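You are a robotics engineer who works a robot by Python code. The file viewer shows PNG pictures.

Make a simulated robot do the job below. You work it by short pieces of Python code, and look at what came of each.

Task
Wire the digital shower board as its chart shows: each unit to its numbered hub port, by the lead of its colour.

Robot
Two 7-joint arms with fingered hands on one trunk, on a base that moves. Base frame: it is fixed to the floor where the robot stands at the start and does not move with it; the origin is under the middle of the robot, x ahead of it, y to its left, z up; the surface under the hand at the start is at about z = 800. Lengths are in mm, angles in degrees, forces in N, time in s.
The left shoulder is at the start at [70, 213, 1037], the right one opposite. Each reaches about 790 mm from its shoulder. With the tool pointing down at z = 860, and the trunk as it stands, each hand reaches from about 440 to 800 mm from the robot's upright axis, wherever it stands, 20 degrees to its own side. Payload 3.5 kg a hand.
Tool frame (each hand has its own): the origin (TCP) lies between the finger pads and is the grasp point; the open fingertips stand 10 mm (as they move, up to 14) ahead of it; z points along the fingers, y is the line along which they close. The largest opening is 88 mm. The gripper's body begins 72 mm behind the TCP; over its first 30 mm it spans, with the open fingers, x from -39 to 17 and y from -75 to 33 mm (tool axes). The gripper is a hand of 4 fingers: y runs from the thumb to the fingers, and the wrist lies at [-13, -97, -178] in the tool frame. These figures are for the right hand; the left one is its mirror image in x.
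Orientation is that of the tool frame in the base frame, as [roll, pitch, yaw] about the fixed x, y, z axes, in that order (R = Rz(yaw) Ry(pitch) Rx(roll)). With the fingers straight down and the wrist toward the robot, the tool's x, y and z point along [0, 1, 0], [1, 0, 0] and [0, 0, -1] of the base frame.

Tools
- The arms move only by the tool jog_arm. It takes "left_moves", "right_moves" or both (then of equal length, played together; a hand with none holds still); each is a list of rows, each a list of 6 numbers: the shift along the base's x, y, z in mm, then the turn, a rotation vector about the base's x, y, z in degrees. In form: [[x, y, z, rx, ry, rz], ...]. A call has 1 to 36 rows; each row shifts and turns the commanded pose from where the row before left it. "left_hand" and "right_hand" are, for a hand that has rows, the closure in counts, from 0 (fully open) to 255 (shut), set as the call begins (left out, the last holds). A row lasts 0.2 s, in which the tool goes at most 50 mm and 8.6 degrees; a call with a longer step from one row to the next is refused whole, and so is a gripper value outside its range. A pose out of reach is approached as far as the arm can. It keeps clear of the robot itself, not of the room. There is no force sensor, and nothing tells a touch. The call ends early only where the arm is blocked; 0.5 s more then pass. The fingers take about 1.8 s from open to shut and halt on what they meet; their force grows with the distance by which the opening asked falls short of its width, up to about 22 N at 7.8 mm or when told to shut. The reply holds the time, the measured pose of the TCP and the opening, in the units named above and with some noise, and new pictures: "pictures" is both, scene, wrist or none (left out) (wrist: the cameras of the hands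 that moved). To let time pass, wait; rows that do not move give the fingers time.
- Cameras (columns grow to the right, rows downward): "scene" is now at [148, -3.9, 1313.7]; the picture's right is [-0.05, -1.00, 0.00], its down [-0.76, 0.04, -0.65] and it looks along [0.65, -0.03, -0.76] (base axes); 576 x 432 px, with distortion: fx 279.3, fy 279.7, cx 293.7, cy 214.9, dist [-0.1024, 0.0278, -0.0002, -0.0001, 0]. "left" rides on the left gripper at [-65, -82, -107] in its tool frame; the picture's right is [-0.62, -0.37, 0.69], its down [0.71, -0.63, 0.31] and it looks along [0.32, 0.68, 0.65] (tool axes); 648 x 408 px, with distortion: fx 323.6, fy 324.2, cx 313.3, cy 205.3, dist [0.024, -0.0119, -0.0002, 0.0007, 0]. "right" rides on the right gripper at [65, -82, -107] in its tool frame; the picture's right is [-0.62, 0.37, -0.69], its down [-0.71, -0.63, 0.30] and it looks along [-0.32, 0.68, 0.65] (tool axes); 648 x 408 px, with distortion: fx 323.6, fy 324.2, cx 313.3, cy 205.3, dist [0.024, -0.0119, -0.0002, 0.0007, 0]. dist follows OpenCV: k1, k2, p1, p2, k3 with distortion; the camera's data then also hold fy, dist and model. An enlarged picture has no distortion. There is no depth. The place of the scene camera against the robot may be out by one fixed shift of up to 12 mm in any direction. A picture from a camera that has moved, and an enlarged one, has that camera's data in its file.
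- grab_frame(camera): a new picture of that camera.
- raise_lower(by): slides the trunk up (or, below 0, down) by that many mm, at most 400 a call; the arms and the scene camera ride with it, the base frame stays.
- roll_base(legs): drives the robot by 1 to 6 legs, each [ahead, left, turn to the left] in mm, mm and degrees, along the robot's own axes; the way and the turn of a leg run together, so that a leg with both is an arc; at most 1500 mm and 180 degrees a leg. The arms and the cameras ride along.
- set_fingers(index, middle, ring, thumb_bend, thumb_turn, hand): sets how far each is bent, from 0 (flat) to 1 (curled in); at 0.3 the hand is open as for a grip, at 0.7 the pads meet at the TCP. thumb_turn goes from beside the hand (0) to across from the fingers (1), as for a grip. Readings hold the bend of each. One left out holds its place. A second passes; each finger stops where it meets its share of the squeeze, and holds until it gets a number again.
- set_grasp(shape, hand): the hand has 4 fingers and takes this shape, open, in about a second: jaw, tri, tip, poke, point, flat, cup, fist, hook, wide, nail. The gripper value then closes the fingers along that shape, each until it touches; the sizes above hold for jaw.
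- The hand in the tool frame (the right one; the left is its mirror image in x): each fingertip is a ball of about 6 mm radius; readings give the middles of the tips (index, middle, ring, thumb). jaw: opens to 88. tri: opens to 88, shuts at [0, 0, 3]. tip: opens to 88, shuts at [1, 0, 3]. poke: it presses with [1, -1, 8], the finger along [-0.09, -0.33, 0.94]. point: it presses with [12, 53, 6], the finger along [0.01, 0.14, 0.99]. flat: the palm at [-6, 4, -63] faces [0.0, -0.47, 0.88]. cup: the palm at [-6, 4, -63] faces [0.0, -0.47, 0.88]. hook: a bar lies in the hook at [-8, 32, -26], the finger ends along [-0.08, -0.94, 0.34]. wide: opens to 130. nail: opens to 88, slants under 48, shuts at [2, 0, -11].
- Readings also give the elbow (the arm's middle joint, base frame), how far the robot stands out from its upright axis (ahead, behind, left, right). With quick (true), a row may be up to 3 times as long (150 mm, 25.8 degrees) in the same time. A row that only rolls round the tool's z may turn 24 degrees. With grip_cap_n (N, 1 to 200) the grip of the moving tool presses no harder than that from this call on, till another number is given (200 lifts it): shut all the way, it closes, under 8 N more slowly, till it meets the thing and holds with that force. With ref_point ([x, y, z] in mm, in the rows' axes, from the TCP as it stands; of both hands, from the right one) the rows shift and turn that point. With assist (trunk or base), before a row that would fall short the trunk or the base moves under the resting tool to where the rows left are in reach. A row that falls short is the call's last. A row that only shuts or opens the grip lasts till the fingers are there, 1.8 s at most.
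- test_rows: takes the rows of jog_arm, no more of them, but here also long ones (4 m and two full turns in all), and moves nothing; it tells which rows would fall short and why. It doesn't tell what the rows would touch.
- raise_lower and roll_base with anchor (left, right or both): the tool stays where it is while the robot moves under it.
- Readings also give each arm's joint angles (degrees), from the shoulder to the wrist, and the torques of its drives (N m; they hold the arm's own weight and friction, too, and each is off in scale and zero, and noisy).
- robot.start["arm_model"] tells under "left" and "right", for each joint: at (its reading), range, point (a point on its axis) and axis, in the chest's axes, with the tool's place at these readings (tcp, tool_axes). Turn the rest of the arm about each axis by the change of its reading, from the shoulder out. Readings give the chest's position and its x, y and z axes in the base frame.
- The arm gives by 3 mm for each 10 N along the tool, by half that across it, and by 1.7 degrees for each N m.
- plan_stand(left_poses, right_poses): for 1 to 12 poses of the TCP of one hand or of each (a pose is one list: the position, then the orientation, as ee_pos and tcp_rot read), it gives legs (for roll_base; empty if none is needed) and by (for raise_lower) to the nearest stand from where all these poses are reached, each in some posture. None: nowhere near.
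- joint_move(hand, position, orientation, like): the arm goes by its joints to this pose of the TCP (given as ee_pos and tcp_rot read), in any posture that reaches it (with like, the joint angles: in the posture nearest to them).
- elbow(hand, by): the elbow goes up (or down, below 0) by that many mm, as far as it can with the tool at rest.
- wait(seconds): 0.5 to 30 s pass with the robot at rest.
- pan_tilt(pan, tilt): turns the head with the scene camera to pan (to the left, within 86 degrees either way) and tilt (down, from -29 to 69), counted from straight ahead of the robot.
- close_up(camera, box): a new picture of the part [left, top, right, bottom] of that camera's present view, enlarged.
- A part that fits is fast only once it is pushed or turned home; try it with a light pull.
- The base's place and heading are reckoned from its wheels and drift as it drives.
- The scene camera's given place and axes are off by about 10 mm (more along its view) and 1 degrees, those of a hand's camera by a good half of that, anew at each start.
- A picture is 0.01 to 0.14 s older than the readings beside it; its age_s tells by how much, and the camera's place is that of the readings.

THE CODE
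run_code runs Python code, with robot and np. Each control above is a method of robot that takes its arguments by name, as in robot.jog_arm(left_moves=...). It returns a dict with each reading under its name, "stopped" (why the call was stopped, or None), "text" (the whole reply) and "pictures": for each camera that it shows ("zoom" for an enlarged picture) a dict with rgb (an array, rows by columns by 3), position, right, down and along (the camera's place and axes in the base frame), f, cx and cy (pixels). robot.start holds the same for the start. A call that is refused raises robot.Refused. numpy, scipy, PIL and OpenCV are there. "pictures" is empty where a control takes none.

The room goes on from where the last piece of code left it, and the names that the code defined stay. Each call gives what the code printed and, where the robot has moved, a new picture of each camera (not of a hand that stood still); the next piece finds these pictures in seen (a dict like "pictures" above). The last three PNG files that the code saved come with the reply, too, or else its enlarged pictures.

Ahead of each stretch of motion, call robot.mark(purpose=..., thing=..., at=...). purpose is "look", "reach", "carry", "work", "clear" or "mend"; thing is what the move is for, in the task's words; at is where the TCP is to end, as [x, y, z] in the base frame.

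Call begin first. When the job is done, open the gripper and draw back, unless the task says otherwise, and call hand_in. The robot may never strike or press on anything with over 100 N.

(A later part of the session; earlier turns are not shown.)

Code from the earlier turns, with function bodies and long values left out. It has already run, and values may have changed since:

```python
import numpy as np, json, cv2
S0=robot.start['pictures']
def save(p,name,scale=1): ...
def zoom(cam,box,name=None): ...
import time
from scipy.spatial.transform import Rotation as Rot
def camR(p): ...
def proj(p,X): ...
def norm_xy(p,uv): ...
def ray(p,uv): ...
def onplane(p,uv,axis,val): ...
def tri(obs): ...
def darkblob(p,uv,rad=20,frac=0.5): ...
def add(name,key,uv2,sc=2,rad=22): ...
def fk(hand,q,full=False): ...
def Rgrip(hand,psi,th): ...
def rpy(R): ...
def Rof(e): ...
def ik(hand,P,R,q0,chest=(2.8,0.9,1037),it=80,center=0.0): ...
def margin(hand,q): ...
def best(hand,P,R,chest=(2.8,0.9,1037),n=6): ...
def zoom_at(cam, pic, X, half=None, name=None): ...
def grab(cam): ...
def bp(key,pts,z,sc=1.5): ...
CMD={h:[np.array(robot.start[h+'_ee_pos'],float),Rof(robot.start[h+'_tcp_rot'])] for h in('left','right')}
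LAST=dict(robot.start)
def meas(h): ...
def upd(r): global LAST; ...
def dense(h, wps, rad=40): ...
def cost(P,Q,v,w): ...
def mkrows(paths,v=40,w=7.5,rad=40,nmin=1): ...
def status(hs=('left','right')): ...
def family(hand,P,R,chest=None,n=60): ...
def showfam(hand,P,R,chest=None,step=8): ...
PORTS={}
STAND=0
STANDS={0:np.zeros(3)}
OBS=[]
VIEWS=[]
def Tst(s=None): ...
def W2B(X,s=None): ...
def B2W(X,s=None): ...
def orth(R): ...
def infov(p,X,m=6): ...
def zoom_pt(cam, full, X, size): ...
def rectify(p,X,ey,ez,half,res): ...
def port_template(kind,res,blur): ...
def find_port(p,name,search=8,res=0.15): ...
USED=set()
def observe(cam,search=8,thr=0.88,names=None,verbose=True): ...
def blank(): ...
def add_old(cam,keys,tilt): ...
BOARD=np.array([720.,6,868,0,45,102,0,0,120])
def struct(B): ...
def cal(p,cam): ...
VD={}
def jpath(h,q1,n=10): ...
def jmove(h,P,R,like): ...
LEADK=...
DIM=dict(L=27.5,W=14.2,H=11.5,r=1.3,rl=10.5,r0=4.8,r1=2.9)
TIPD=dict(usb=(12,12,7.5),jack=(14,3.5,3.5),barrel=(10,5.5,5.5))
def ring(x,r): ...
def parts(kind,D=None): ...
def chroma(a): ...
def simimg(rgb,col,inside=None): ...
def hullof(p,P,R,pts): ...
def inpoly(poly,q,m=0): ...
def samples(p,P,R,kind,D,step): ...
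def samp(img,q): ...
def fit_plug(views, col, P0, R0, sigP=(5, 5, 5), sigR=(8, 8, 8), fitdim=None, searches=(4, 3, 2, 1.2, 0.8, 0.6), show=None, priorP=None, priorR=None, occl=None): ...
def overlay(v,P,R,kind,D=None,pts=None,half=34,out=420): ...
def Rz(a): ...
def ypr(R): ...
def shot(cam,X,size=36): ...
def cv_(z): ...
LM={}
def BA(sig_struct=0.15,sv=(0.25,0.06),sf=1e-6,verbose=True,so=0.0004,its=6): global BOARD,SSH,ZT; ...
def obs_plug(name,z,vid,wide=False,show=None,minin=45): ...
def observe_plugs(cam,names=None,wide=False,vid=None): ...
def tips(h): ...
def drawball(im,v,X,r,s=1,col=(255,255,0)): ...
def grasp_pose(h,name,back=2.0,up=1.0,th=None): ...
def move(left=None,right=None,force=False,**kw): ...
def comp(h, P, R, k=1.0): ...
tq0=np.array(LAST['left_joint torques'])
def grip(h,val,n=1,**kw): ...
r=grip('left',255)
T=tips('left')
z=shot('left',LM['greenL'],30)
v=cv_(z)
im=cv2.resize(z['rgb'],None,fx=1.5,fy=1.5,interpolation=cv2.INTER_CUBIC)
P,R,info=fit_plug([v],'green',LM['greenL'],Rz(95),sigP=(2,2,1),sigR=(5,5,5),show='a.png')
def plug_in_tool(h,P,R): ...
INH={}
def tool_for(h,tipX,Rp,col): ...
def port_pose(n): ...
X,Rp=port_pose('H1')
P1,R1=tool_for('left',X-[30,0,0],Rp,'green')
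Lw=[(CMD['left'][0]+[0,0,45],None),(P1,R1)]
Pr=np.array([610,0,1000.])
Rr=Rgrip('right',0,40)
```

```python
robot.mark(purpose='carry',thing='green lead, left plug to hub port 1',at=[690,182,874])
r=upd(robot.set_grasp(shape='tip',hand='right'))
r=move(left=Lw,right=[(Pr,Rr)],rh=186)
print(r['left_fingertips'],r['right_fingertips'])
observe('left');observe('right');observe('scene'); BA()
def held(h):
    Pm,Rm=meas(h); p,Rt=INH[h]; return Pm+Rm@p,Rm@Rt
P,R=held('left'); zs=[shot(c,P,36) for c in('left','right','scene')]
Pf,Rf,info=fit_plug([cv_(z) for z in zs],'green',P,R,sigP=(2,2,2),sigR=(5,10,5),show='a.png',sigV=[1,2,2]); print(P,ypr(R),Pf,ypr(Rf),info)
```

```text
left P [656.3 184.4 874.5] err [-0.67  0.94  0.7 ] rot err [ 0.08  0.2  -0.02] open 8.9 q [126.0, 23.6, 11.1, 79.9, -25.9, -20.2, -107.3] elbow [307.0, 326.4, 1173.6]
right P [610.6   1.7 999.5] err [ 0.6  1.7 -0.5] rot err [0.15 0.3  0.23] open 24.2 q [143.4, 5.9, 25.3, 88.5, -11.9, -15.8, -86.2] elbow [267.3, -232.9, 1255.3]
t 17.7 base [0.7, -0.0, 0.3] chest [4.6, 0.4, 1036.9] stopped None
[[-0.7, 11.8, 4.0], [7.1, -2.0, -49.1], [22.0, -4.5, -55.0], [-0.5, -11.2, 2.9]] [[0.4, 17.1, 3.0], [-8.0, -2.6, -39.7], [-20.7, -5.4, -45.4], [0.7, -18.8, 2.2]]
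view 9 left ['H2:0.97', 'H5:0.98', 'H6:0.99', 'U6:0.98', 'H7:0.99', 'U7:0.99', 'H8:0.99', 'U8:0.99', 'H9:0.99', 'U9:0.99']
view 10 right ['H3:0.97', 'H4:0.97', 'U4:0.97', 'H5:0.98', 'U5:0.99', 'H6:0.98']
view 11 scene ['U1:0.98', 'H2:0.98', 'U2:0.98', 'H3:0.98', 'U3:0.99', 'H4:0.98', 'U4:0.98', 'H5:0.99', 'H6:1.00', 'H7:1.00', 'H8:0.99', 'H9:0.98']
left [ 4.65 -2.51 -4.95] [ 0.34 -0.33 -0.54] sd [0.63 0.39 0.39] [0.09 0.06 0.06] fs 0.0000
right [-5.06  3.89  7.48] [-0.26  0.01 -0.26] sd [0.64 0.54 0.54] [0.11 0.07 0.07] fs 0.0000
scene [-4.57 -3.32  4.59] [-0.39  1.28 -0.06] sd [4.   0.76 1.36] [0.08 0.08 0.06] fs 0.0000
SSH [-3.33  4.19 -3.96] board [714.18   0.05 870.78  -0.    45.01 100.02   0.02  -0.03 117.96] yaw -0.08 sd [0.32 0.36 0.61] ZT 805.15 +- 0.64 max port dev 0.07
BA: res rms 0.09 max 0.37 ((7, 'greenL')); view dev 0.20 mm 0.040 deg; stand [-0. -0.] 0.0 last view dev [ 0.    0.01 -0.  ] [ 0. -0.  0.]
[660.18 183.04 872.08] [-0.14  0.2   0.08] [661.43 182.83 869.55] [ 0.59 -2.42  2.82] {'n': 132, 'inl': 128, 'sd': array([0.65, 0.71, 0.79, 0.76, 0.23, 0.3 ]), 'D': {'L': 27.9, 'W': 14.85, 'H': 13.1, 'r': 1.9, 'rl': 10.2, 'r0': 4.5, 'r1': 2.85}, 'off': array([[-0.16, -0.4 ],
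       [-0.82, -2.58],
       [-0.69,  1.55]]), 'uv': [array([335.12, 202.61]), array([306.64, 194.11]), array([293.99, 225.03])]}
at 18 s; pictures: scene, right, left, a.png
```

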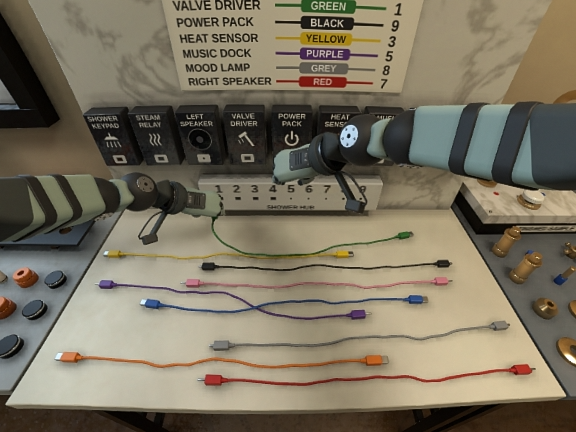

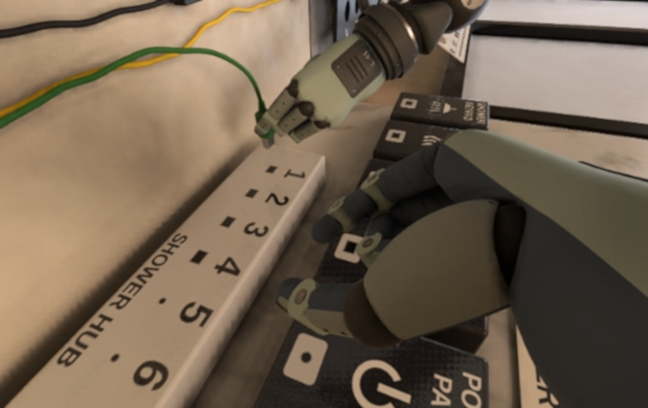

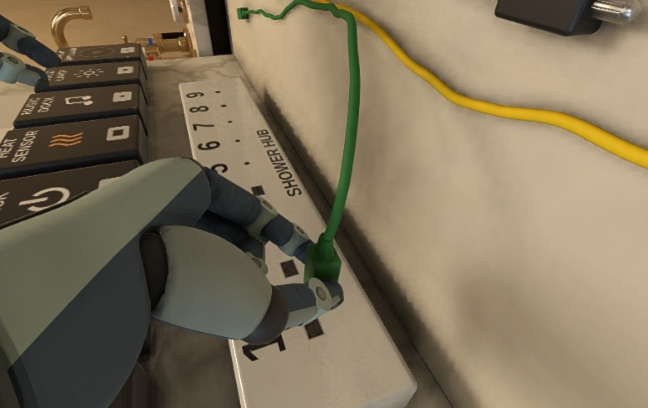

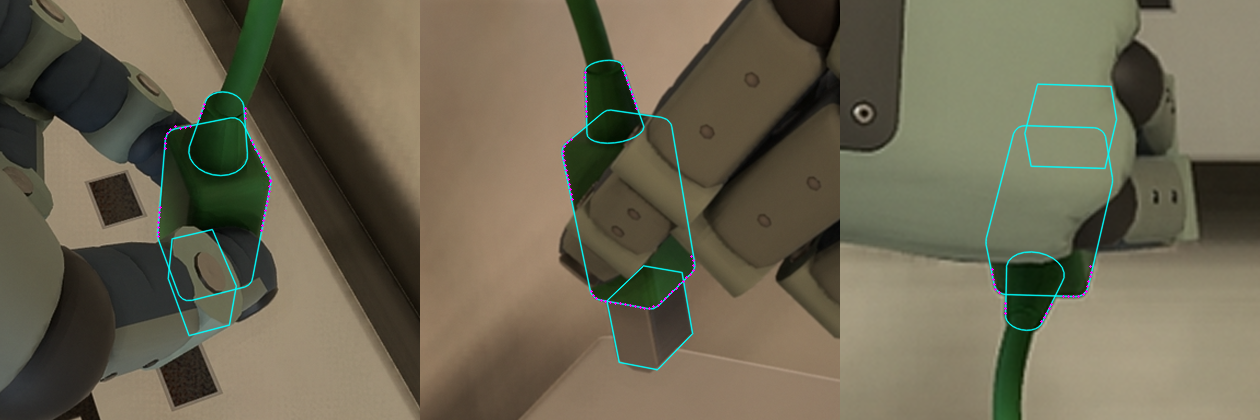

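```python
Pf,Rf,info=fit_plug([cv_(z) for z in zs],'green',P,R,sigP=(20,20,20),sigR=(5,10,5),sigV=[.5,.5,.5]); print(Pf,ypr(Rf),info['off'].ravel(),plug_in_tool('left',Pf,Rf)[0])
em=BA(sf=0.01)
for v in range(len(VIEWS)): print(v,VIEWS[v]['cam'],VD[v][:3],np.degrees(VD[v][3:]))
Pf,Rf,info=fit_plug([cv_(z) for z in zs],'green',P,R,sigP=(20,20,20),sigR=(5,10,5),sigV=[.5,.5,.5]); print(Pf,ypr(Rf),info['off'].ravel(),plug_in_tool('left',Pf,Rf)[0])
blank()
```

```text
[659.88 183.41 869.16] [ 0.81 -2.29  3.31] [-0.8   0.41 -0.55 -0.87  0.1   0.18] [-0.68  0.99  6.39]
left [ 4.83 -2.71 -4.68] [ 0.31 -0.33 -0.53] sd [0.65 0.41 0.58] [0.09 0.06 0.06] fs -0.0010
right [-4.94  3.85  6.66] [-0.27 -0.04 -0.26] sd [0.65 0.55 0.78] [0.11 0.08 0.07] fs 0.0032
scene [-4.55 -3.28  4.67] [-0.41  1.28 -0.06] sd [4.02 0.76 2.  ] [0.08 0.08 0.06] fs -0.0002
SSH [-3.14  4.09 -4.01] board [714.21  -0.   870.57  -0.    45.01 100.02   0.02  -0.02 117.98] yaw -0.08 sd [0.32 0.37 0.64] ZT 804.96 +- 0.66 max port dev 0.07
BA: res rms 0.09 max 0.33 ((7, 'greenL')); view dev 0.20 mm 0.039 deg; stand [ 0. -0.] 0.0 last view dev [ 0.    0.02 -0.  ] [ 0. -0.  0.]
0 left [ 0.13 -0.25 -0.26] [-0.06 -0.01 -0.09]
1 scene [ 0.02 -0.01 -0.01] [ 0.    0.01 -0.01]
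2 scene [-0.02  0.01  0.02] [-0.01 -0.   -0.01]
3 left [-0.19  0.26 -0.05] [0.03 0.07 0.07]
4 right [ 0.12  0.22 -0.1 ] [ 0.05 -0.    0.03]
5 left [-0.47  0.06  0.53] [ 0.07 -0.01  0.08]
6 scene [-0.01 -0.01 -0.01] [ 0.01 -0.    0.01]
7 left [0.34 0.06 0.26] [ 0.02 -0.06 -0.03]
8 left [ 0.08 -0.16 -0.1 ] [-0.    0.02 -0.03]
9 left [-0.14 -0.09 -0.46] [-0.02  0.07 -0.04]
10 right [ 0.14 -0.11  0.19] [ 0.01 -0.05 -0.02]
11 scene [ 0.    0.02 -0.  ] [ 0. -0.  0.]
[659.9  183.34 869.  ] [ 0.82 -2.33  3.48] [-0.75  0.36 -0.48 -0.83  0.1   0.19] [-0.76  1.05  6.53]
at 18 s; pictures: z.png
```

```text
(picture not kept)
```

```python
def cv_(z):
    q=cal(z,z['cam'])
    if z.get('vid') in VD:
        d=VD[z['vid']]; q['position']=q['position']+d[:3]; R2=Rot.from_rotvec(d[3:]).as_matrix()@camR(q); q['right'],q['down'],q['along']=R2.T
    return q
def lastvid(cam): 
    i=max(i for i,v in enumerate(VIEWS) if v['cam']==cam); return i if VIEWS[i]['t']==LAST['t'] else None
def shot(cam,X,size=36):
    full=grab(cam); z=zoom_pt(cam,full,X,size); z['cam']=cam; z['vid']=lastvid(cam); return z
for cam in('right','left'):
    for n in('H1','H2','H3'):
        z=shot(cam,PORTS[n],20); uv,s=find_port(cv_(z),n,3); print(cam,n,s,None if uv is None else uv-proj(cv_(z),PORTS[n])[0], z['f'])
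z=shot('right',PORTS['H1']-[20,15,0],45); save(z,'b.png',1.5)
em=BA(sv=(0.6,0.1))
zs=[shot(c,P,36) for c in('left','right','scene')]
Pf,Rf,info=fit_plug([cv_(z) for z in zs],'green',Pf,Rf,sigP=(20,20,20),sigR=(5,10,5),sigV=[.3,.3,.5],show='a.png'); print(Pf,ypr(Rf),info['off'].ravel(),plug_in_tool('left',Pf,Rf)[0])
for v in range(len(VIEWS)): print(v,VIEWS[v]['cam'],VD[v][:3],np.degrees(VD[v][3:]))
```

```text
right H1 0.98243535 [-0.43  0.92] 1944.6
right H2 0.98171467 [-0.07  0.38] 1946.1
right H3 0.9803962 [0.18 0.29] 1949.1
left H1 0.77323204 [0.95 4.36] 1946.1
left H2 0.96889824 [0.01 1.34] 1943.1
left H3 0.2959318 [4.34 1.31] 1944.6
left [ 4.25 -2.47 -5.  ] [ 0.34 -0.31 -0.53] sd [0.9  0.57 0.64] [0.13 0.08 0.08] fs 0.0000
right [-4.69  3.69  7.13] [-0.26  0.   -0.27] sd [0.92 0.72 0.84] [0.13 0.1  0.1 ] fs 0.0000
scene [-4.48 -3.04  4.33] [-0.41  1.28 -0.07] sd [4.19 1.36 2.  ] [0.09 0.11 0.09] fs 0.0000
SSH [-2.88  4.27 -3.36] board [714.03   0.02 871.19  -0.    45.   100.01   0.01  -0.02 117.98] yaw -0.06 sd [0.53 0.54 0.94] ZT 805.79 +- 0.95 max port dev 0.06
BA: res rms 0.07 max 0.16 ((1, 'H6')); view dev 0.34 mm 0.034 deg; stand [-0.  0.] -0.0 last view dev [-0.02  0.03 -0.01] [-0. -0. -0.]
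[659.44 183.27 869.62] [ 0.63 -2.47  4.12] [-0.17  0.03 -0.09 -0.29  0.07 -0.02] [-0.71  1.13  5.76]
0 left [ 0.12 -0.53 -0.35] [-0.07 -0.   -0.09]
1 scene [ 0.04 -0.05 -0.04] [-0.    0.02 -0.01]
2 scene [-0.11  0.07  0.09] [-0.02 -0.01 -0.01]
3 left [-0.44  0.35  0.05] [0.   0.07 0.04]
4 right [ 0.3   0.44 -0.36] [0.03 0.02 0.01]
5 left [-0.74  0.06  0.78] [0.05 0.01 0.05]
6 scene [ 0.05 -0.01 -0.07] [ 0.01 -0.   -0.  ]
7 left [0.68 0.27 0.35] [ 0.03 -0.04 -0.02]
8 left [ 0.09 -0.18 -0.09] [-0.    0.01 -0.02]
9 left [-0.26 -0.18 -0.75] [-0.08  0.02 -0.03]
10 right [ 0.28 -0.28  0.43] [ 0.01 -0.04 -0.01]
11 scene [-0.02  0.03 -0.01] [-0. -0. -0.]
at 18 s; pictures: b.png, a.png
```

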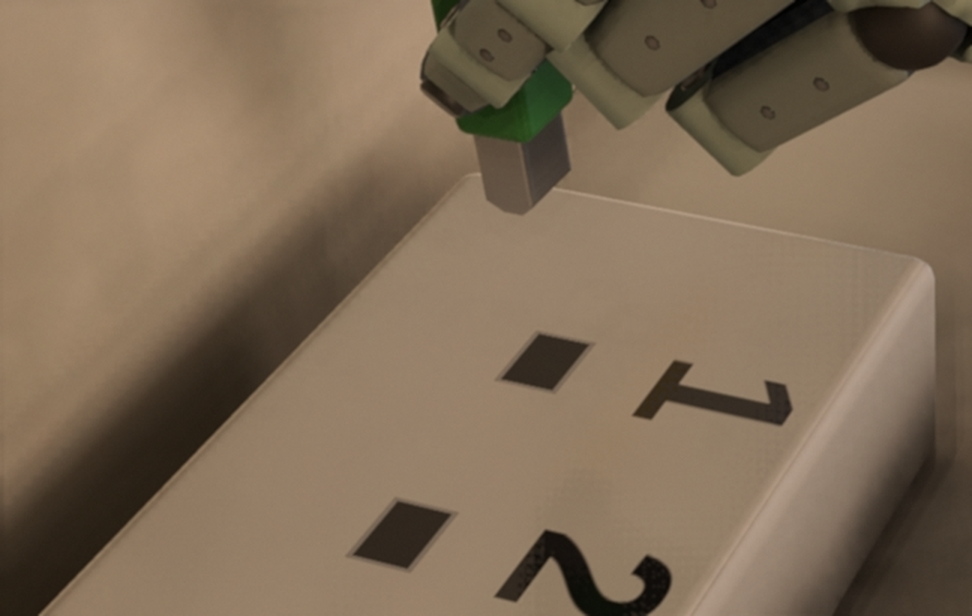

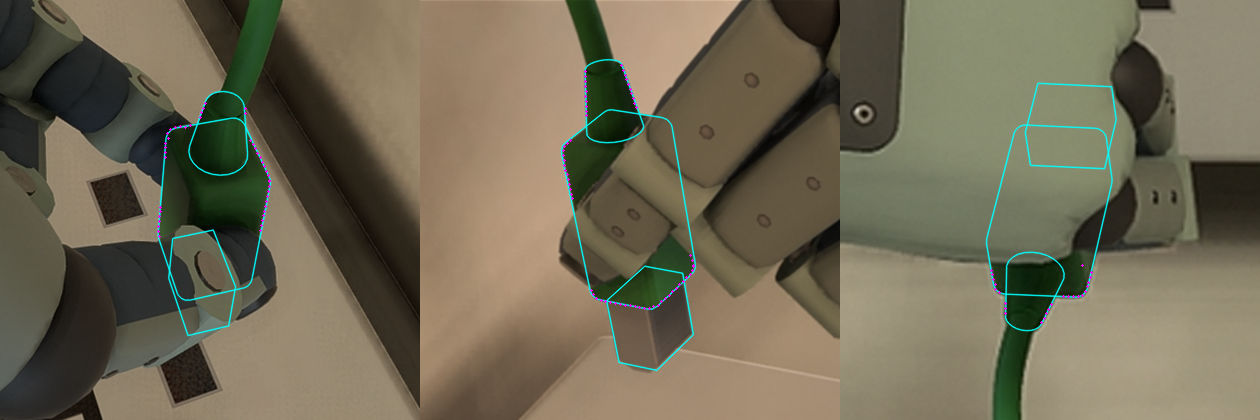

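```python
def observe(cam,search=6,thr=0.9,names=None,verbose=True):
    global OBS
    full=grab(cam); pc=cal(full,cam); got=[]
    old=[i for i,v in enumerate(VIEWS) if v['cam']==cam and v['t']==LAST['t']]
    vid=old[-1] if old else len(VIEWS)
    if old: OBS[:]=[o for o in OBS if not(o[0]==vid and o[1] in PORTS)]
    for n in (names or PORTS):
        if n in USED: continue
        X=W2B(PORTS[n])
        if not infov(pc,X): continue
        z=zoom_pt(cam,full,X,search+12); uv,s=find_port(cal(z,cam),n,search)
        if s>thr: OBS.append((vid,n,norm_xy(z,uv)[0])); got.append(n if s>0.95 else '%s:%.2f'%(n,s))
    if not old: VIEWS.append(dict(cam=cam,P=full['position'].copy(),R=orth(camR(full)),stand=STAND,t=LAST['t'],tilt=LAST['head pan, tilt'][1]))
    if verbose: print('view',vid,cam,' '.join(got))
    return full
_BA=BA
def BA(**k):
    k.setdefault('sv',(0.6,0.08)); k.setdefault('verbose',False); k.setdefault('its',4); return _BA(**k)
def measure_held(h,col,port,cams=('left','right','scene'),show='a.png',sigP=(3,3,3),sigR=(4,8,4),obs=True,**kw):
    if obs:
        for c in cams: observe(c,verbose=False)
        BA()
    P,R=held(h); zs=[shot(c,P,36) for c in cams if infov(cal(grab(c),c),P)]
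    Pf,Rf,info=fit_plug([cv_(z) for z in zs],col,P,R,sigP=sigP,sigR=sigR,sigV=[.5 if z['cam']=='scene' else .25 for z in zs],show=show,**kw)
    old=INH[h]; INH[h]=plug_in_tool(h,Pf,Rf); X,Rp=port_pose(port); tip=Pf+Rf[:,0]*(DIM['L']/2+TIPD[LEADK[col]][0])
    print(col,'tip-port',(tip-X)@Rp,'yaw,pitch,roll',ypr(Rp.T@Rf),'in tool',INH[h][0],'chg',INH[h][0]-old[0],'n',info['inl'],info['n'],'sd',info['sd'],'off',info['off'].ravel())
    return (tip-X)@Rp
INH['left']=plug_in_tool('left',Pf,Rf)
measure_held('left','green','H1',show=None)
X,Rp=port_pose('H1'); P1,R1=tool_for('left',X-[4,0,0],Rp,'green')
r=move(left=[comp('left',P1,R1)],v=12); print('want',P1)
measure_held('left','green','H1')
z=shot('right',PORTS['H1']-[10,5,0],35); save(z,'b.png',1.5)
```

```text
BA: res rms 0.07 max 0.16 ((1, 'H5')); view dev 0.36 mm 0.029 deg; stand [ 0. -0.] 0.0 last view dev [-0.02  0.03 -0.01] [-0. -0.  0.]
green tip-port [-29.06   3.54  -0.54] yaw,pitch,roll [ 0.65 -2.41  4.  ] in tool [-0.76  1.07  5.81] chg [-0.05 -0.06  0.05] n 128 133 sd [0.23 0.23 0.21 0.73 0.22 0.32] off [-0.08  0.01 -0.03 -0.19  0.15 -0.03]
left P [683.  180.7 876.1] err [0.78 0.13 0.64] rot err [-0.01  0.04  0.07] open 8.9 q [118.5, 24.2, 16.3, 67.0, -28.4, -28.5, -102.1] elbow [320.0, 327.8, 1142.1]
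t 19.2 base [0.7, -0.0, 0.3] chest [4.8, 0.5, 1036.9] stopped None
want [681.55 181.51 876.15]
BA: res rms 0.08 max 0.20 ((12, 'U8')); view dev 0.38 mm 0.027 deg; stand [0. 0.] -0.0 last view dev [ 0.03  0.04 -0.05] [ 0. -0.  0.]
green tip-port [-5.21  0.08  0.87] yaw,pitch,roll [-0.26 -1.1  -1.23] in tool [-2.63 -0.04  4.1 ] chg [-1.86 -1.11 -1.71] n 117 133 sd [0.24 0.23 0.2  0.72 0.2  0.36] off [ 0.44 -0.5   0.38  0.09 -0.31 -0.94]
at 20 s; pictures: scene, left, a.png, b.png
```

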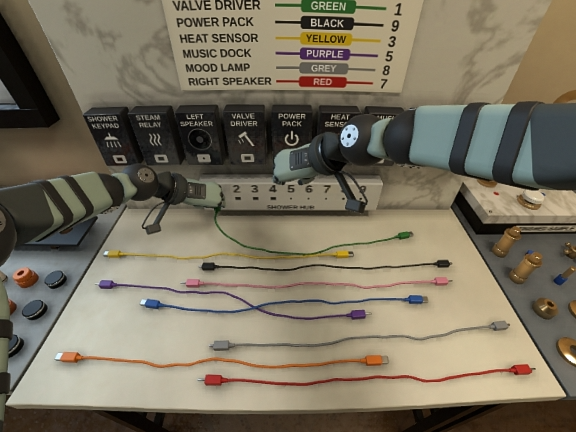

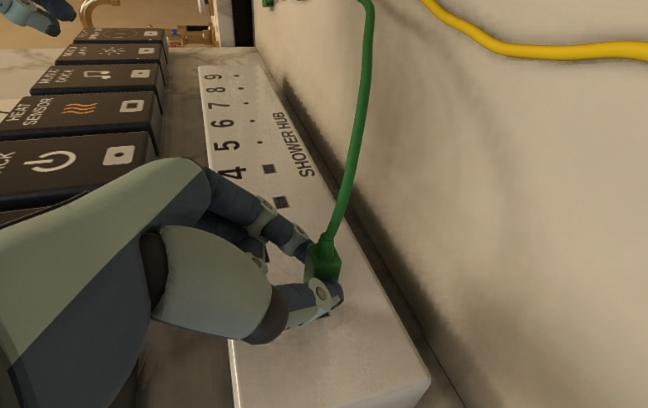

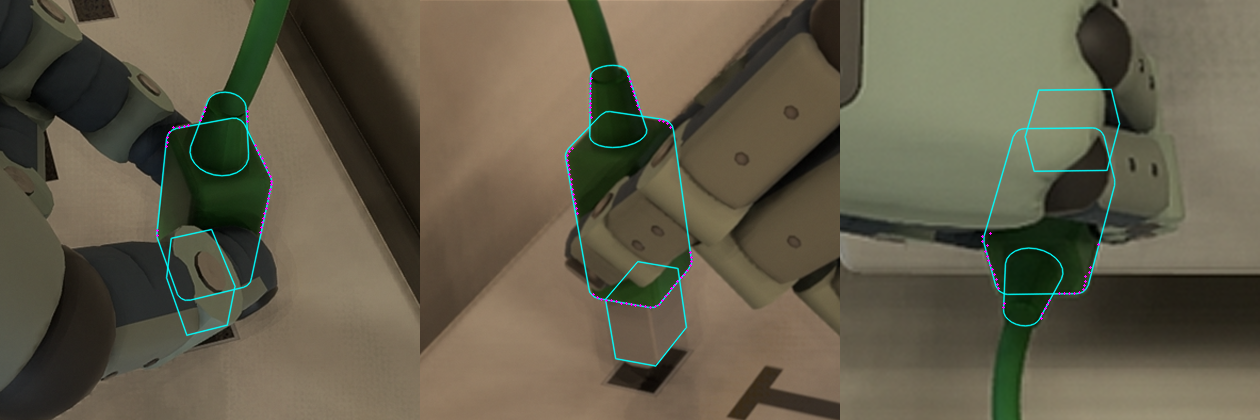

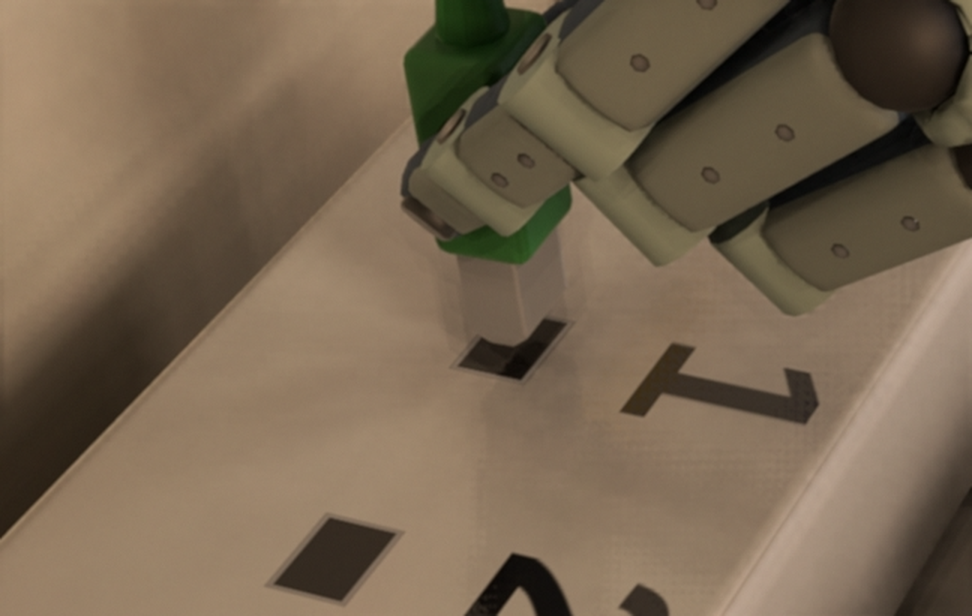

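```python
TC={}
for h in('left','right'):
    p=S0[h]; Pm=np.array(robot.start[h+'_ee_pos']); Rm=Rof(robot.start[h+'_tcp_rot']); TC[h]=(Rm.T@(p['position']-Pm),Rm.T@orth(camR(p))); print(h,TC[h][0],TC[h][1].T.ravel())
def fresh(h):
    p=grab(h); R=orth(camR(p))@TC[h][1].T; return p['position']-R@TC[h][0],R
for h in('left','right'):
    P,R=fresh(h); Pm,Rm=meas(h); print(h,'fresh',P,'last',Pm,'cmd',CMD[h][0],np.degrees(Rot.from_matrix(R@Rm.T).as_rotvec()))
for v in VIEWS[-6:]: print(v['cam'],v['P'],v['t'],grab(v['cam'])['position'])
g=robot.grab_frame(camera='left'); print(g['text'],g['taken'],g['pictures']['left']['age_s'])
blank()
```

```text
left [ -64.09  -80.07 -106.91] [-0.62 -0.37  0.7   0.71 -0.63  0.3   0.33  0.68  0.65]
right [  65.2   -83.59 -106.75] [-0.62  0.37 -0.69 -0.71 -0.63  0.31 -0.32  0.68  0.65]
left fresh [679.35 183.18 875.17] last [683.  180.7 876.1] cmd [682.22 180.57 875.46] [ 0.1   0.18 -0.08]
right fresh [609.92   2.25 998.28] last [610.8   1.4 999.8] cmd [ 610.    0. 1000.] [-0.06  0.08 -0.03]
left [539.4 265.3 915.2] 17.7 [564.7 268.  915.3]
right [ 491.9  -81.6 1038.5] 17.7 [ 491.9  -81.8 1038.8]
scene [ 158.9    0.9 1326.7] 17.7 [ 158.9    0.8 1326.7]
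left [566.8 267.5 916.1] 19.2 [564.7 268.  915.3]
right [ 491.9  -81.8 1038.8] 19.2 [ 491.9  -81.8 1038.8]
scene [ 158.9    0.8 1326.7] 19.2 [ 158.9    0.8 1326.7]
taken  0.047
at 20 s; pictures: z.png
```

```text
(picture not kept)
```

```python
def rel(h):
    p=grab(h); Pm,Rm=meas(h); return Rm.T@(p['position']-Pm),np.degrees(Rot.from_matrix(Rm.T@orth(camR(p))@TC[h][1].T).as_rotvec()),p['position']
for k in range(2):
    r=upd(robot.wait(seconds=0.5)); status()
    for h in('left','right'): print(h,rel(h))
print(r['left_fingertips'],r['left_joint torques'])
blank()
```

```text
left P [682.3 182.2 875.4] err [ 0.08  1.63 -0.06] rot err [-0.08 -0.06  0.  ] open 8.9 q [118.7, 24.3, 16.2, 67.3, -28.4, -28.4, -102.3] elbow [320.0, 327.5, 1143.3]
right P [610.8   1.5 999.7] err [ 0.8  1.5 -0.3] rot err [0.15 0.3  0.23] open 24.2 q [143.5, 5.9, 25.3, 88.5, -11.9, -15.8, -86.2] elbow [266.5, -230.0, 1257.1]
t 20.1 base [0.7, -0.0, 0.3] chest [4.8, 0.6, 1036.9] stopped None
left (array([ -65.78,  -80.99, -109.19]), array([ 0.14, -0.28,  0.1 ]), array([564.7, 268.1, 915.4]))
right (array([  66.6 ,  -82.72, -106.27]), array([ 0.07,  0.09, -0.01]), array([ 492. ,  -81.8, 1038.7]))
left P [682.3 182.2 875.4] err [ 0.08  1.63 -0.06] rot err [-0.08 -0.06  0.  ] open 8.9 q [118.7, 24.3, 16.2, 67.3, -28.4, -28.4, -102.3] elbow [320.0, 327.5, 1143.3]
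right P [610.8   1.5 999.7] err [ 0.8  1.5 -0.3] rot err [0.15 0.3  0.23] open 24.2 q [143.5, 5.9, 25.3, 88.5, -11.9, -15.8, -86.2] elbow [266.5, -230.0, 1257.1]
t 20.6 base [0.7, -0.0, 0.3] chest [4.8, 0.5, 1036.9] stopped None
left (array([ -65.78,  -80.99, -109.19]), array([ 0.14, -0.28,  0.1 ]), array([564.7, 268.1, 915.4]))
right (array([  66.6 ,  -82.72, -106.27]), array([ 0.07,  0.09, -0.02]), array([ 492. ,  -81.8, 1038.7]))
[[-0.7, 11.8, 4.0], [7.1, -2.0, -49.1], [22.0, -4.5, -55.0], [-0.5, -11.2, 2.9]] [16.33, -2.31, 4.31, -3.95, -0.86, 0.34, 0.02]
at 21 s; pictures: scene, z.png
```

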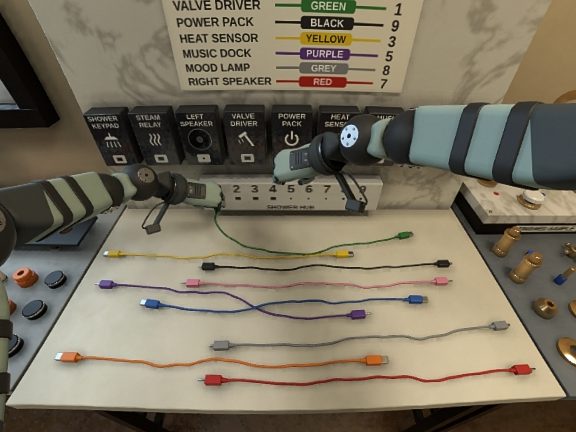

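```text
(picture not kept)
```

```python
TC['left']=(np.array([-65.,-82,-107]),TC['left'][1]); TC['right']=(np.array([65.,-82,-107]),TC['right'][1])
FR={}
def settle():
    time.sleep(2.5); FR.clear()
def meas(h):
    if h not in FR: FR[h]=fresh(h)
    return FR[h][0].copy(),FR[h][1].copy()
def upd(r):
    for k,v in r.items():
        if k!='pictures': LAST[k]=v
    settle(); return r
# drop the unsettled view
OBS[:]=[o for o in OBS if not(VIEWS[o[0]]['t']==19.2 and VIEWS[o[0]]['cam']=='left')]
measure_held('left','green','H1',sigP=(5,5,5))
measure_held('left','green','H1',sigP=(5,5,5),obs=False)
status(['left'])
for v in range(9,len(VIEWS)): print(v,VIEWS[v]['cam'],VD[v][:3],np.degrees(VD[v][3:]))
```

```text
BA: res rms 0.07 max 0.17 ((1, 'H5')); view dev 0.34 mm 0.026 deg; stand [-0.  0.] -0.0 last view dev [ 0.04  0.02 -0.04] [ 0. -0. -0.]
green tip-port [-4.39  1.09  1.03] yaw,pitch,roll [ 0.48 -0.88 -1.46] in tool [ 0.21 -0.24  5.87] chg [ 2.83 -0.2   1.77] n 130 139 sd [0.23 0.23 0.2  0.72 0.22 0.39] off [-0.14 -0.03 -0.11 -0.22  0.09 -0.29]
green tip-port [-4.4   1.17  1.04] yaw,pitch,roll [ 0.6  -0.84 -1.57] in tool [ 0.22 -0.25  5.85] chg [ 0.01 -0.02 -0.03] n 122 137 sd [0.23 0.22 0.2  0.73 0.23 0.4 ] off [-0.13 -0.04 -0.11 -0.21  0.07 -0.31]
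left P [680.12 181.42 875.88] err [-2.1   0.85  0.43] rot err [ 0.09  0.22 -0.  ] open 8.9 q [118.7, 24.3, 16.2, 67.3, -28.4, -28.4, -102.3] elbow [320.0, 327.5, 1143.3]
t 20.6 base [0.7, -0.0, 0.3] chest [4.8, 0.5, 1036.9] stopped None
9 left [-0.75  0.   -0.86] [-0.07  0.03 -0.04]
10 right [ 0.08 -0.03  0.23] [ 0.02 -0.01 -0.  ]
11 scene [-0.04  0.01  0.01] [-0. -0. -0.]
12 left [0. 0. 0.] [0. 0. 0.]
13 right [ 0.11 -0.12  0.25] [ 0.01 -0.01 -0.  ]
14 scene [ 0.01  0.04 -0.04] [ 0. -0.  0.]
15 left [ 0.66 -0.4  -0.4 ] [ 0.01 -0.03  0.05]
16 right [ 0.08 -0.14  0.26] [ 0.01 -0.01 -0.  ]
17 scene [ 0.04  0.02 -0.04] [ 0. -0. -0.]
at 21 s; pictures: a.png
```

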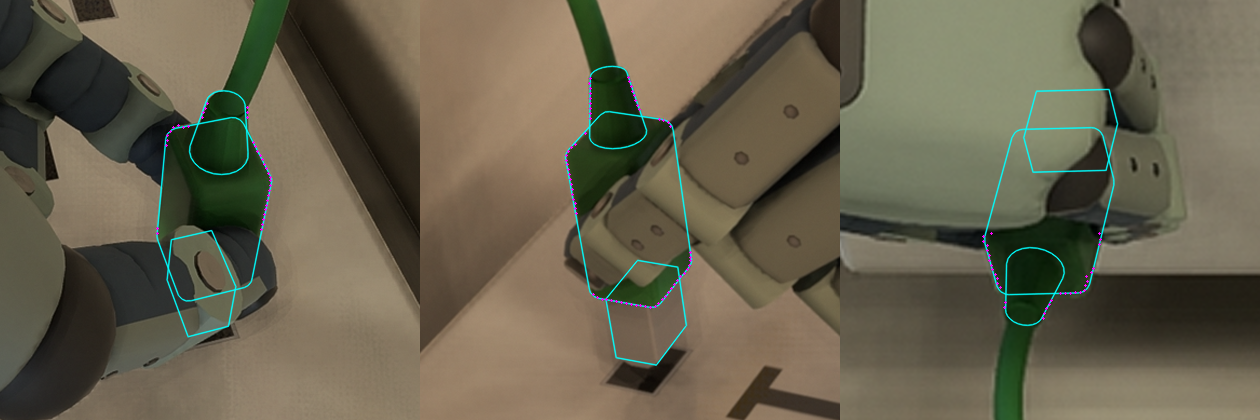

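```python
robot.mark(purpose='work',thing='green lead, plug into hub port 1',at=[697,180,875])
X,Rp=port_pose('H1')
Pa,Ra=comp('left',*tool_for('left',X-[2,0,0],Rp,'green')); Pb=Pa+Rp[:,0]*6
print(Pa-CMD['left'][0])
r=move(left=[(Pa,Ra),(Pb,Ra)],v=3,rad=0); print(r['left_joint torques'],r['left_fingertips'])
measure_held('left','green','H1')
z=shot('right',PORTS['H1']-[10,5,0],35); save(z,'b.png',1.2)
```

```text
[ 2.47 -0.98 -0.6 ]
left P [690.86 179.59 874.42] err [ 0.17  0.   -0.43] rot err [ 0.21  0.38 -0.09] open 9.3 q [116.6, 22.5, 17.0, 62.3, -27.7, -31.8, -101.0] elbow [330.6, 316.8, 1138.7]
t 22.1 base [0.7, -0.0, 0.3] chest [4.2, 0.6, 1036.9] stopped None
[16.65, -2.58, 4.43, -4.7, -0.81, 0.75, -0.01] [[0.4, 10.5, 3.3], [7.1, -2.0, -49.1], [22.0, -4.5, -55.0], [-0.4, -11.3, 1.9]]
BA: res rms 0.07 max 0.17 ((1, 'H5')); view dev 0.35 mm 0.025 deg; stand [ 0. -0.] -0.0 last view dev [ 0.06  0.04 -0.06] [ 0. -0.  0.]
green tip-port [2.75 0.52 0.2 ] yaw,pitch,roll [ 2.55 -2.44 -0.76] in tool [-2.43 -0.28  4.08] chg [-2.65 -0.03 -1.77] n 131 145 sd [0.23 0.22 0.21 0.74 0.26 0.33] off [-0.06 -0.09 -0.02 -0.15 -0.   -0.2 ]
at 22 s; pictures: scene, left, a.png, b.png
```

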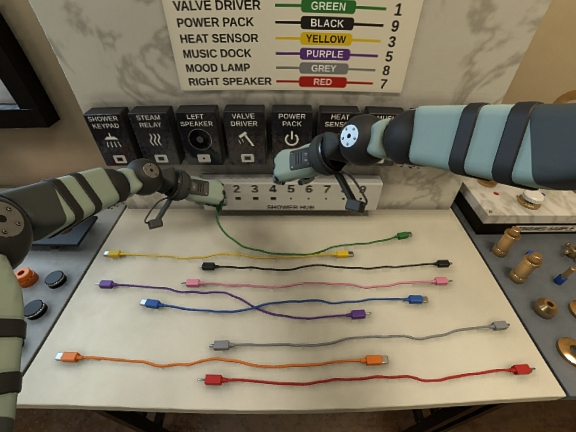

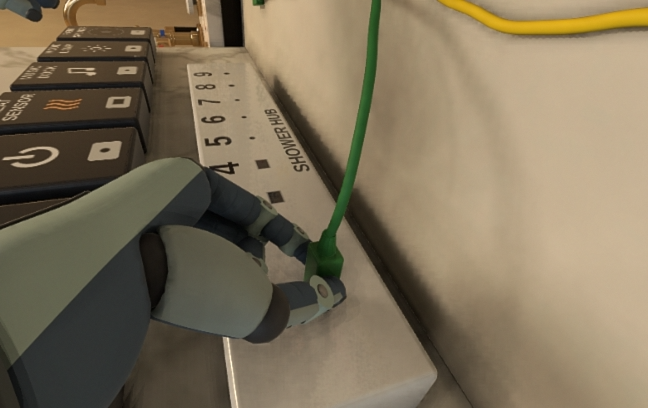

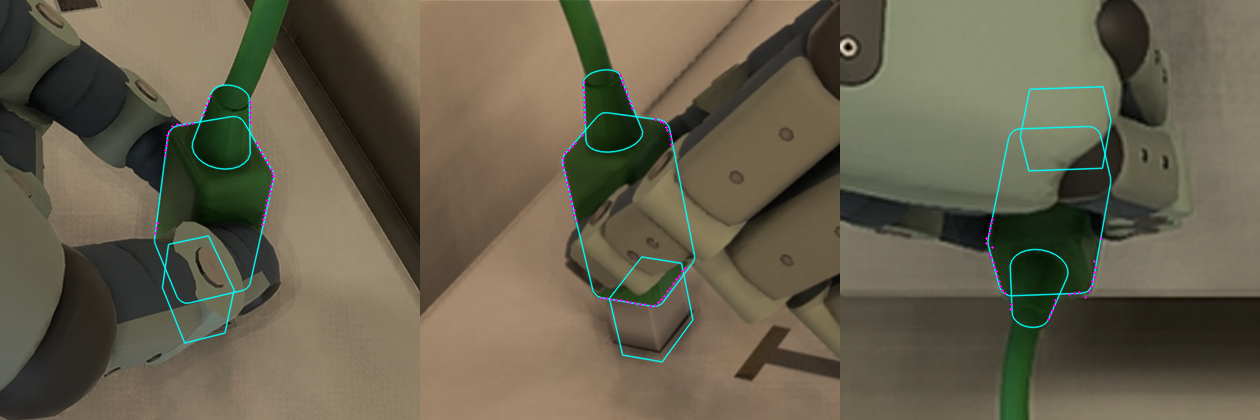

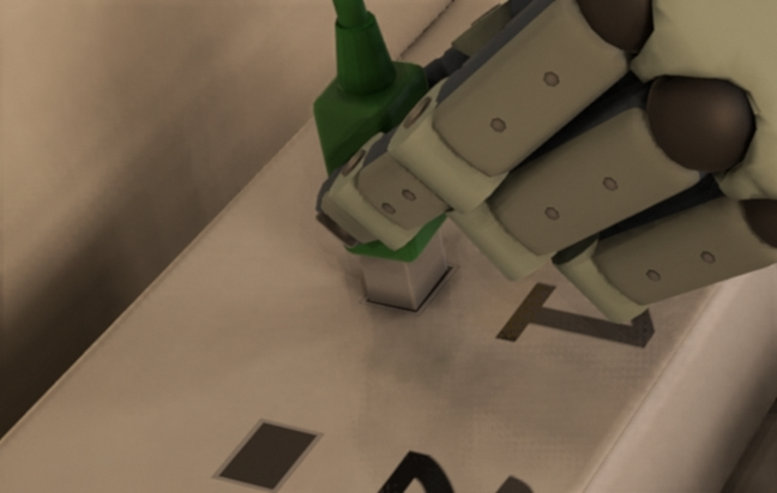

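```python
def force(h,tq_ref,tq=None):
    q=LAST[h+'_joint angles']; p,T,pts,axs=fk(h,q,True); J=np.cross(axs,p-pts)/1000
    d=np.array(LAST[h+'_joint torques'] if tq is None else tq)-np.array(tq_ref); w=1/np.array([.6,.6,.4,.4,.12,.12,.05])
    return np.linalg.lstsq(J*w[:,None],d*w,rcond=None)[0]
tq_free=[16.33,-2.31,4.31,-3.95,-0.86,0.34,0.02]
print('force on plug',force('left',tq_free))
r=move(left=[(CMD['left'][0]+[7,0.6,0.9],None)],v=3); print(r['left_joint torques'],r['left_fingertips'],force('left',tq_free))
measure_held('left','green','H1')
z=shot('right',PORTS['H1']-[10,5,0],35); save(z,'b.png',1.2)
```

```text
force on plug [ 2.36 -0.2  -0.1 ]
left P [694.86 178.84 875.52] err [-2.83 -1.35 -0.23] rot err [ 0.27  0.38 -0.09] open 8.6 q [115.2, 22.2, 18.0, 59.3, -27.8, -33.5, -100.3] elbow [332.7, 316.5, 1128.4]
t 23.5 base [0.6, -0.0, 0.3] chest [3.3, 1.4, 1036.7] stopped None
[18.11, -1.93, 4.9, -6.66, -0.59, 1.48, -0.14] [[-0.5, 10.5, 3.3], [7.1, -2.0, -49.1], [22.0, -4.5, -55.0], [-1.9, -11.2, 2.6]] [5.81 1.18 1.49]
BA: res rms 0.07 max 0.23 ((23, 'H9')); view dev 0.35 mm 0.028 deg; stand [ 0. -0.] 0.0 last view dev [ 0.03 -0.03 -0.06] [ 0.01 -0.   -0.01]
green tip-port [6.44 0.55 0.4 ] yaw,pitch,roll [ 1.95  0.24 -0.76] in tool [-2.42 -1.25  3.48] chg [ 0.01 -0.97 -0.6 ] n 124 136 sd [0.24 0.22 0.21 0.88 0.25 0.38] off [-0.06 -0.07 -0.01 -0.1   0.02 -0.14]
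at 23 s; pictures: scene, left, a.png, b.png
```

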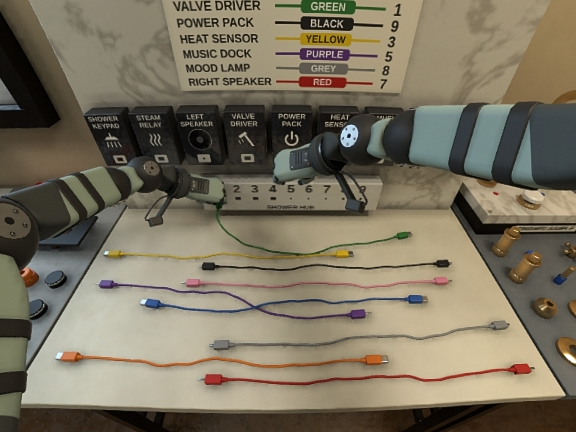

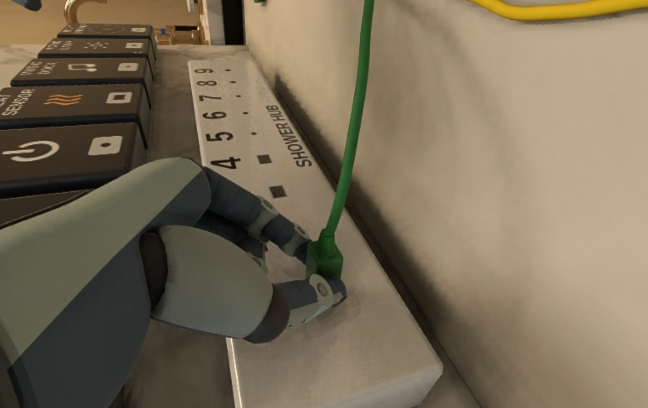

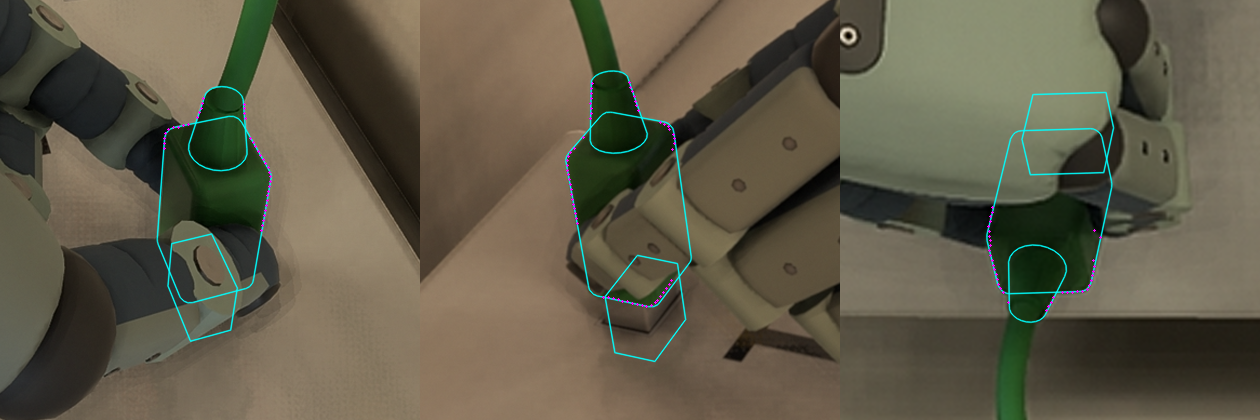

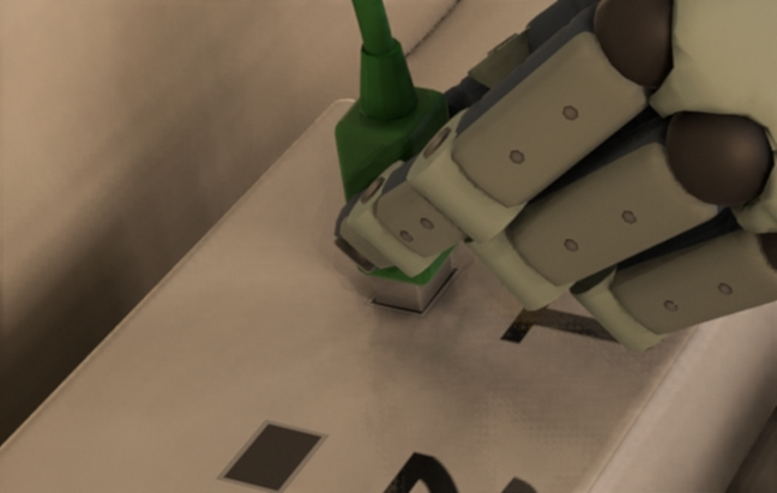

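```python
v=cv_(z); print('knuckles',onplane(v,np.array([(655,348),(545,308),(420,275)])/1.2,1,168), PORTS['H1'])
r=move(left=[(CMD['left'][0]+[7,0,0],None)],v=3); print(r['left_joint torques'],r['left_fingertips'],force('left',tq_free))
measure_held('left','green','H1')
z=shot('right',PORTS['H1']-[10,5,0],35); save(z,'b.png',1.2)
```

```text
knuckles [[706.23 168.   917.74]
 [703.24 168.   900.17]
 [702.11 168.   879.51]] [714.3  180.23 870.73]
left P [697.61 179.46 875.91] err [-7.08 -0.72  0.15] rot err [ 0.34  0.64 -0.25] open 8.7 q [113.7, 21.8, 18.8, 56.6, -27.9, -35.1, -99.7] elbow [335.9, 312.8, 1123.1]
t 24.5 base [0.6, -0.0, 0.3] chest [0.1, 0.2, 1036.5] stopped None
[18.63, -1.34, 4.64, -8.35, -0.27, 2.77, -0.36] [[-0.5, 10.5, 3.3], [7.1, -2.0, -49.1], [22.0, -4.5, -55.0], [-3.0, -10.7, 1.6]] [13.48  1.37  0.54]
BA: res rms 0.06 max 0.23 ((23, 'H9')); view dev 0.36 mm 0.029 deg; stand [0. 0.] -0.0 last view dev [ 0.07  0.04 -0.07] [-0.01 -0.   -0.  ]
green tip-port [8.37 0.34 0.37] yaw,pitch,roll [ 2.63 -0.66 -1.59] in tool [-3.51 -0.19  3.74] chg [-1.09  1.07  0.26] n 121 131 sd [0.23 0.23 0.21 0.9  0.24 0.38] off [ 0.01 -0.06  0.03 -0.06  0.08 -0.13]
at 24 s; pictures: scene, left, a.png, b.png
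```

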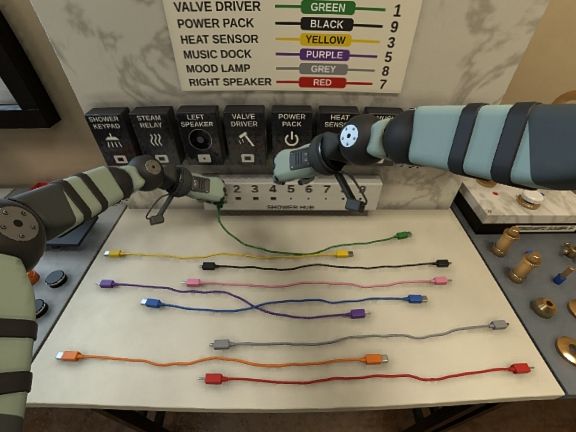

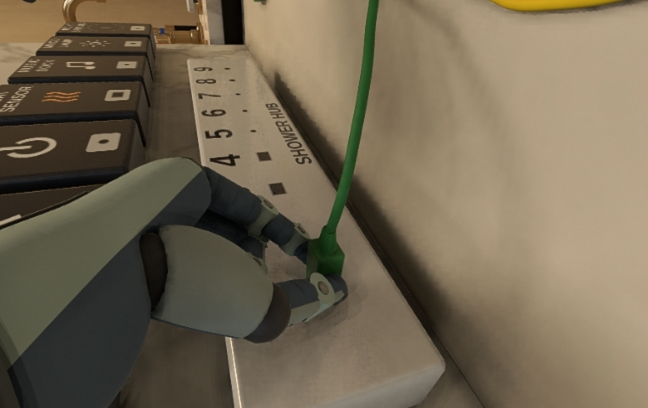

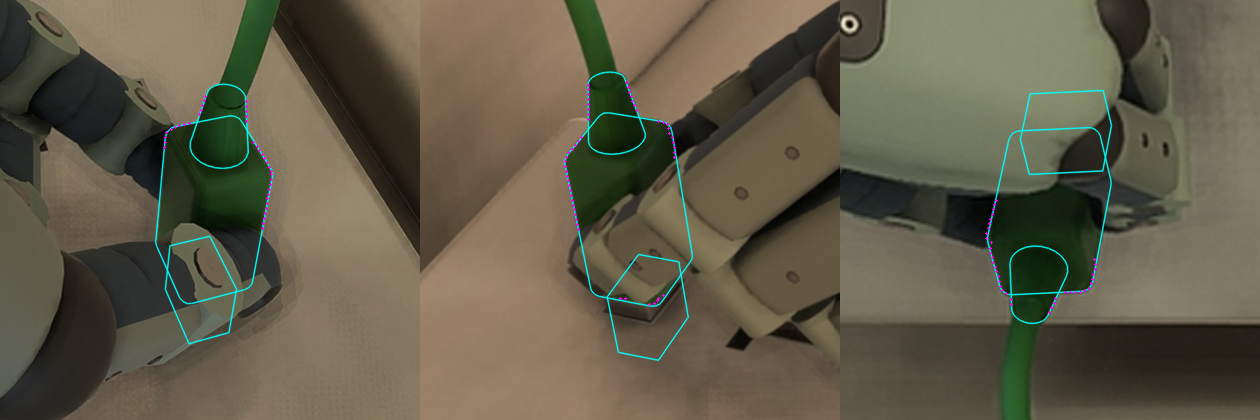

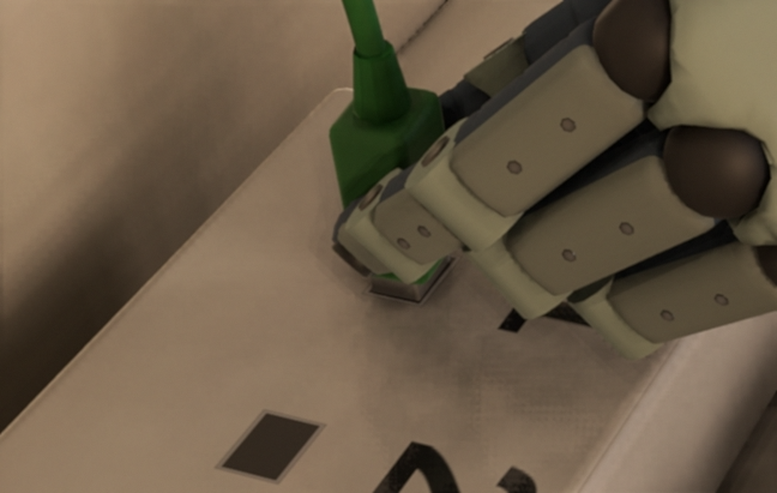

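```python
r=move(left=[(CMD['left'][0]+[5,0.5,0],None)],v=3); print(r['left_joint torques'],r['left_fingertips'],force('left',tq_free))
measure_held('left','green','H1')
z=shot('right',PORTS['H1']-[10,5,0],35); save(z,'b.png',1.2)
```

```text
left P [703.52 179.58 876.19] err [-6.16 -1.11  0.44] rot err [ 0.32  0.76 -0.44] open 9.2 q [112.0, 21.4, 19.9, 53.4, -27.9, -36.8, -99.2] elbow [338.5, 312.6, 1119.8]
t 25.7 base [0.6, -0.0, 0.3] chest [-0.2, 0.4, 1036.5] stopped None
[18.91, -1.54, 4.93, -8.26, -0.39, 3.06, -0.47] [[-0.5, 10.5, 3.3], [7.1, -2.0, -49.1], [22.0, -4.5, -55.0], [-4.2, -10.1, 1.9]] [15.51  0.4   0.29]
BA: res rms 0.06 max 0.23 ((23, 'H9')); view dev 0.36 mm 0.028 deg; stand [-0.  0.] -0.0 last view dev [-0.01  0.05  0.01] [-0. -0. -0.]
green tip-port [12.42 -0.08  0.55] yaw,pitch,roll [ 0.63 -0.61 -2.11] in tool [-5.05 -0.45  2.69] chg [-1.54 -0.27 -1.05] n 126 129 sd [0.23 0.24 0.21 0.91 0.24 0.4 ] off [-0.03 -0.02 -0.01 -0.03 -0.1   0.01]
at 26 s; pictures: scene, left, a.png, b.png
```

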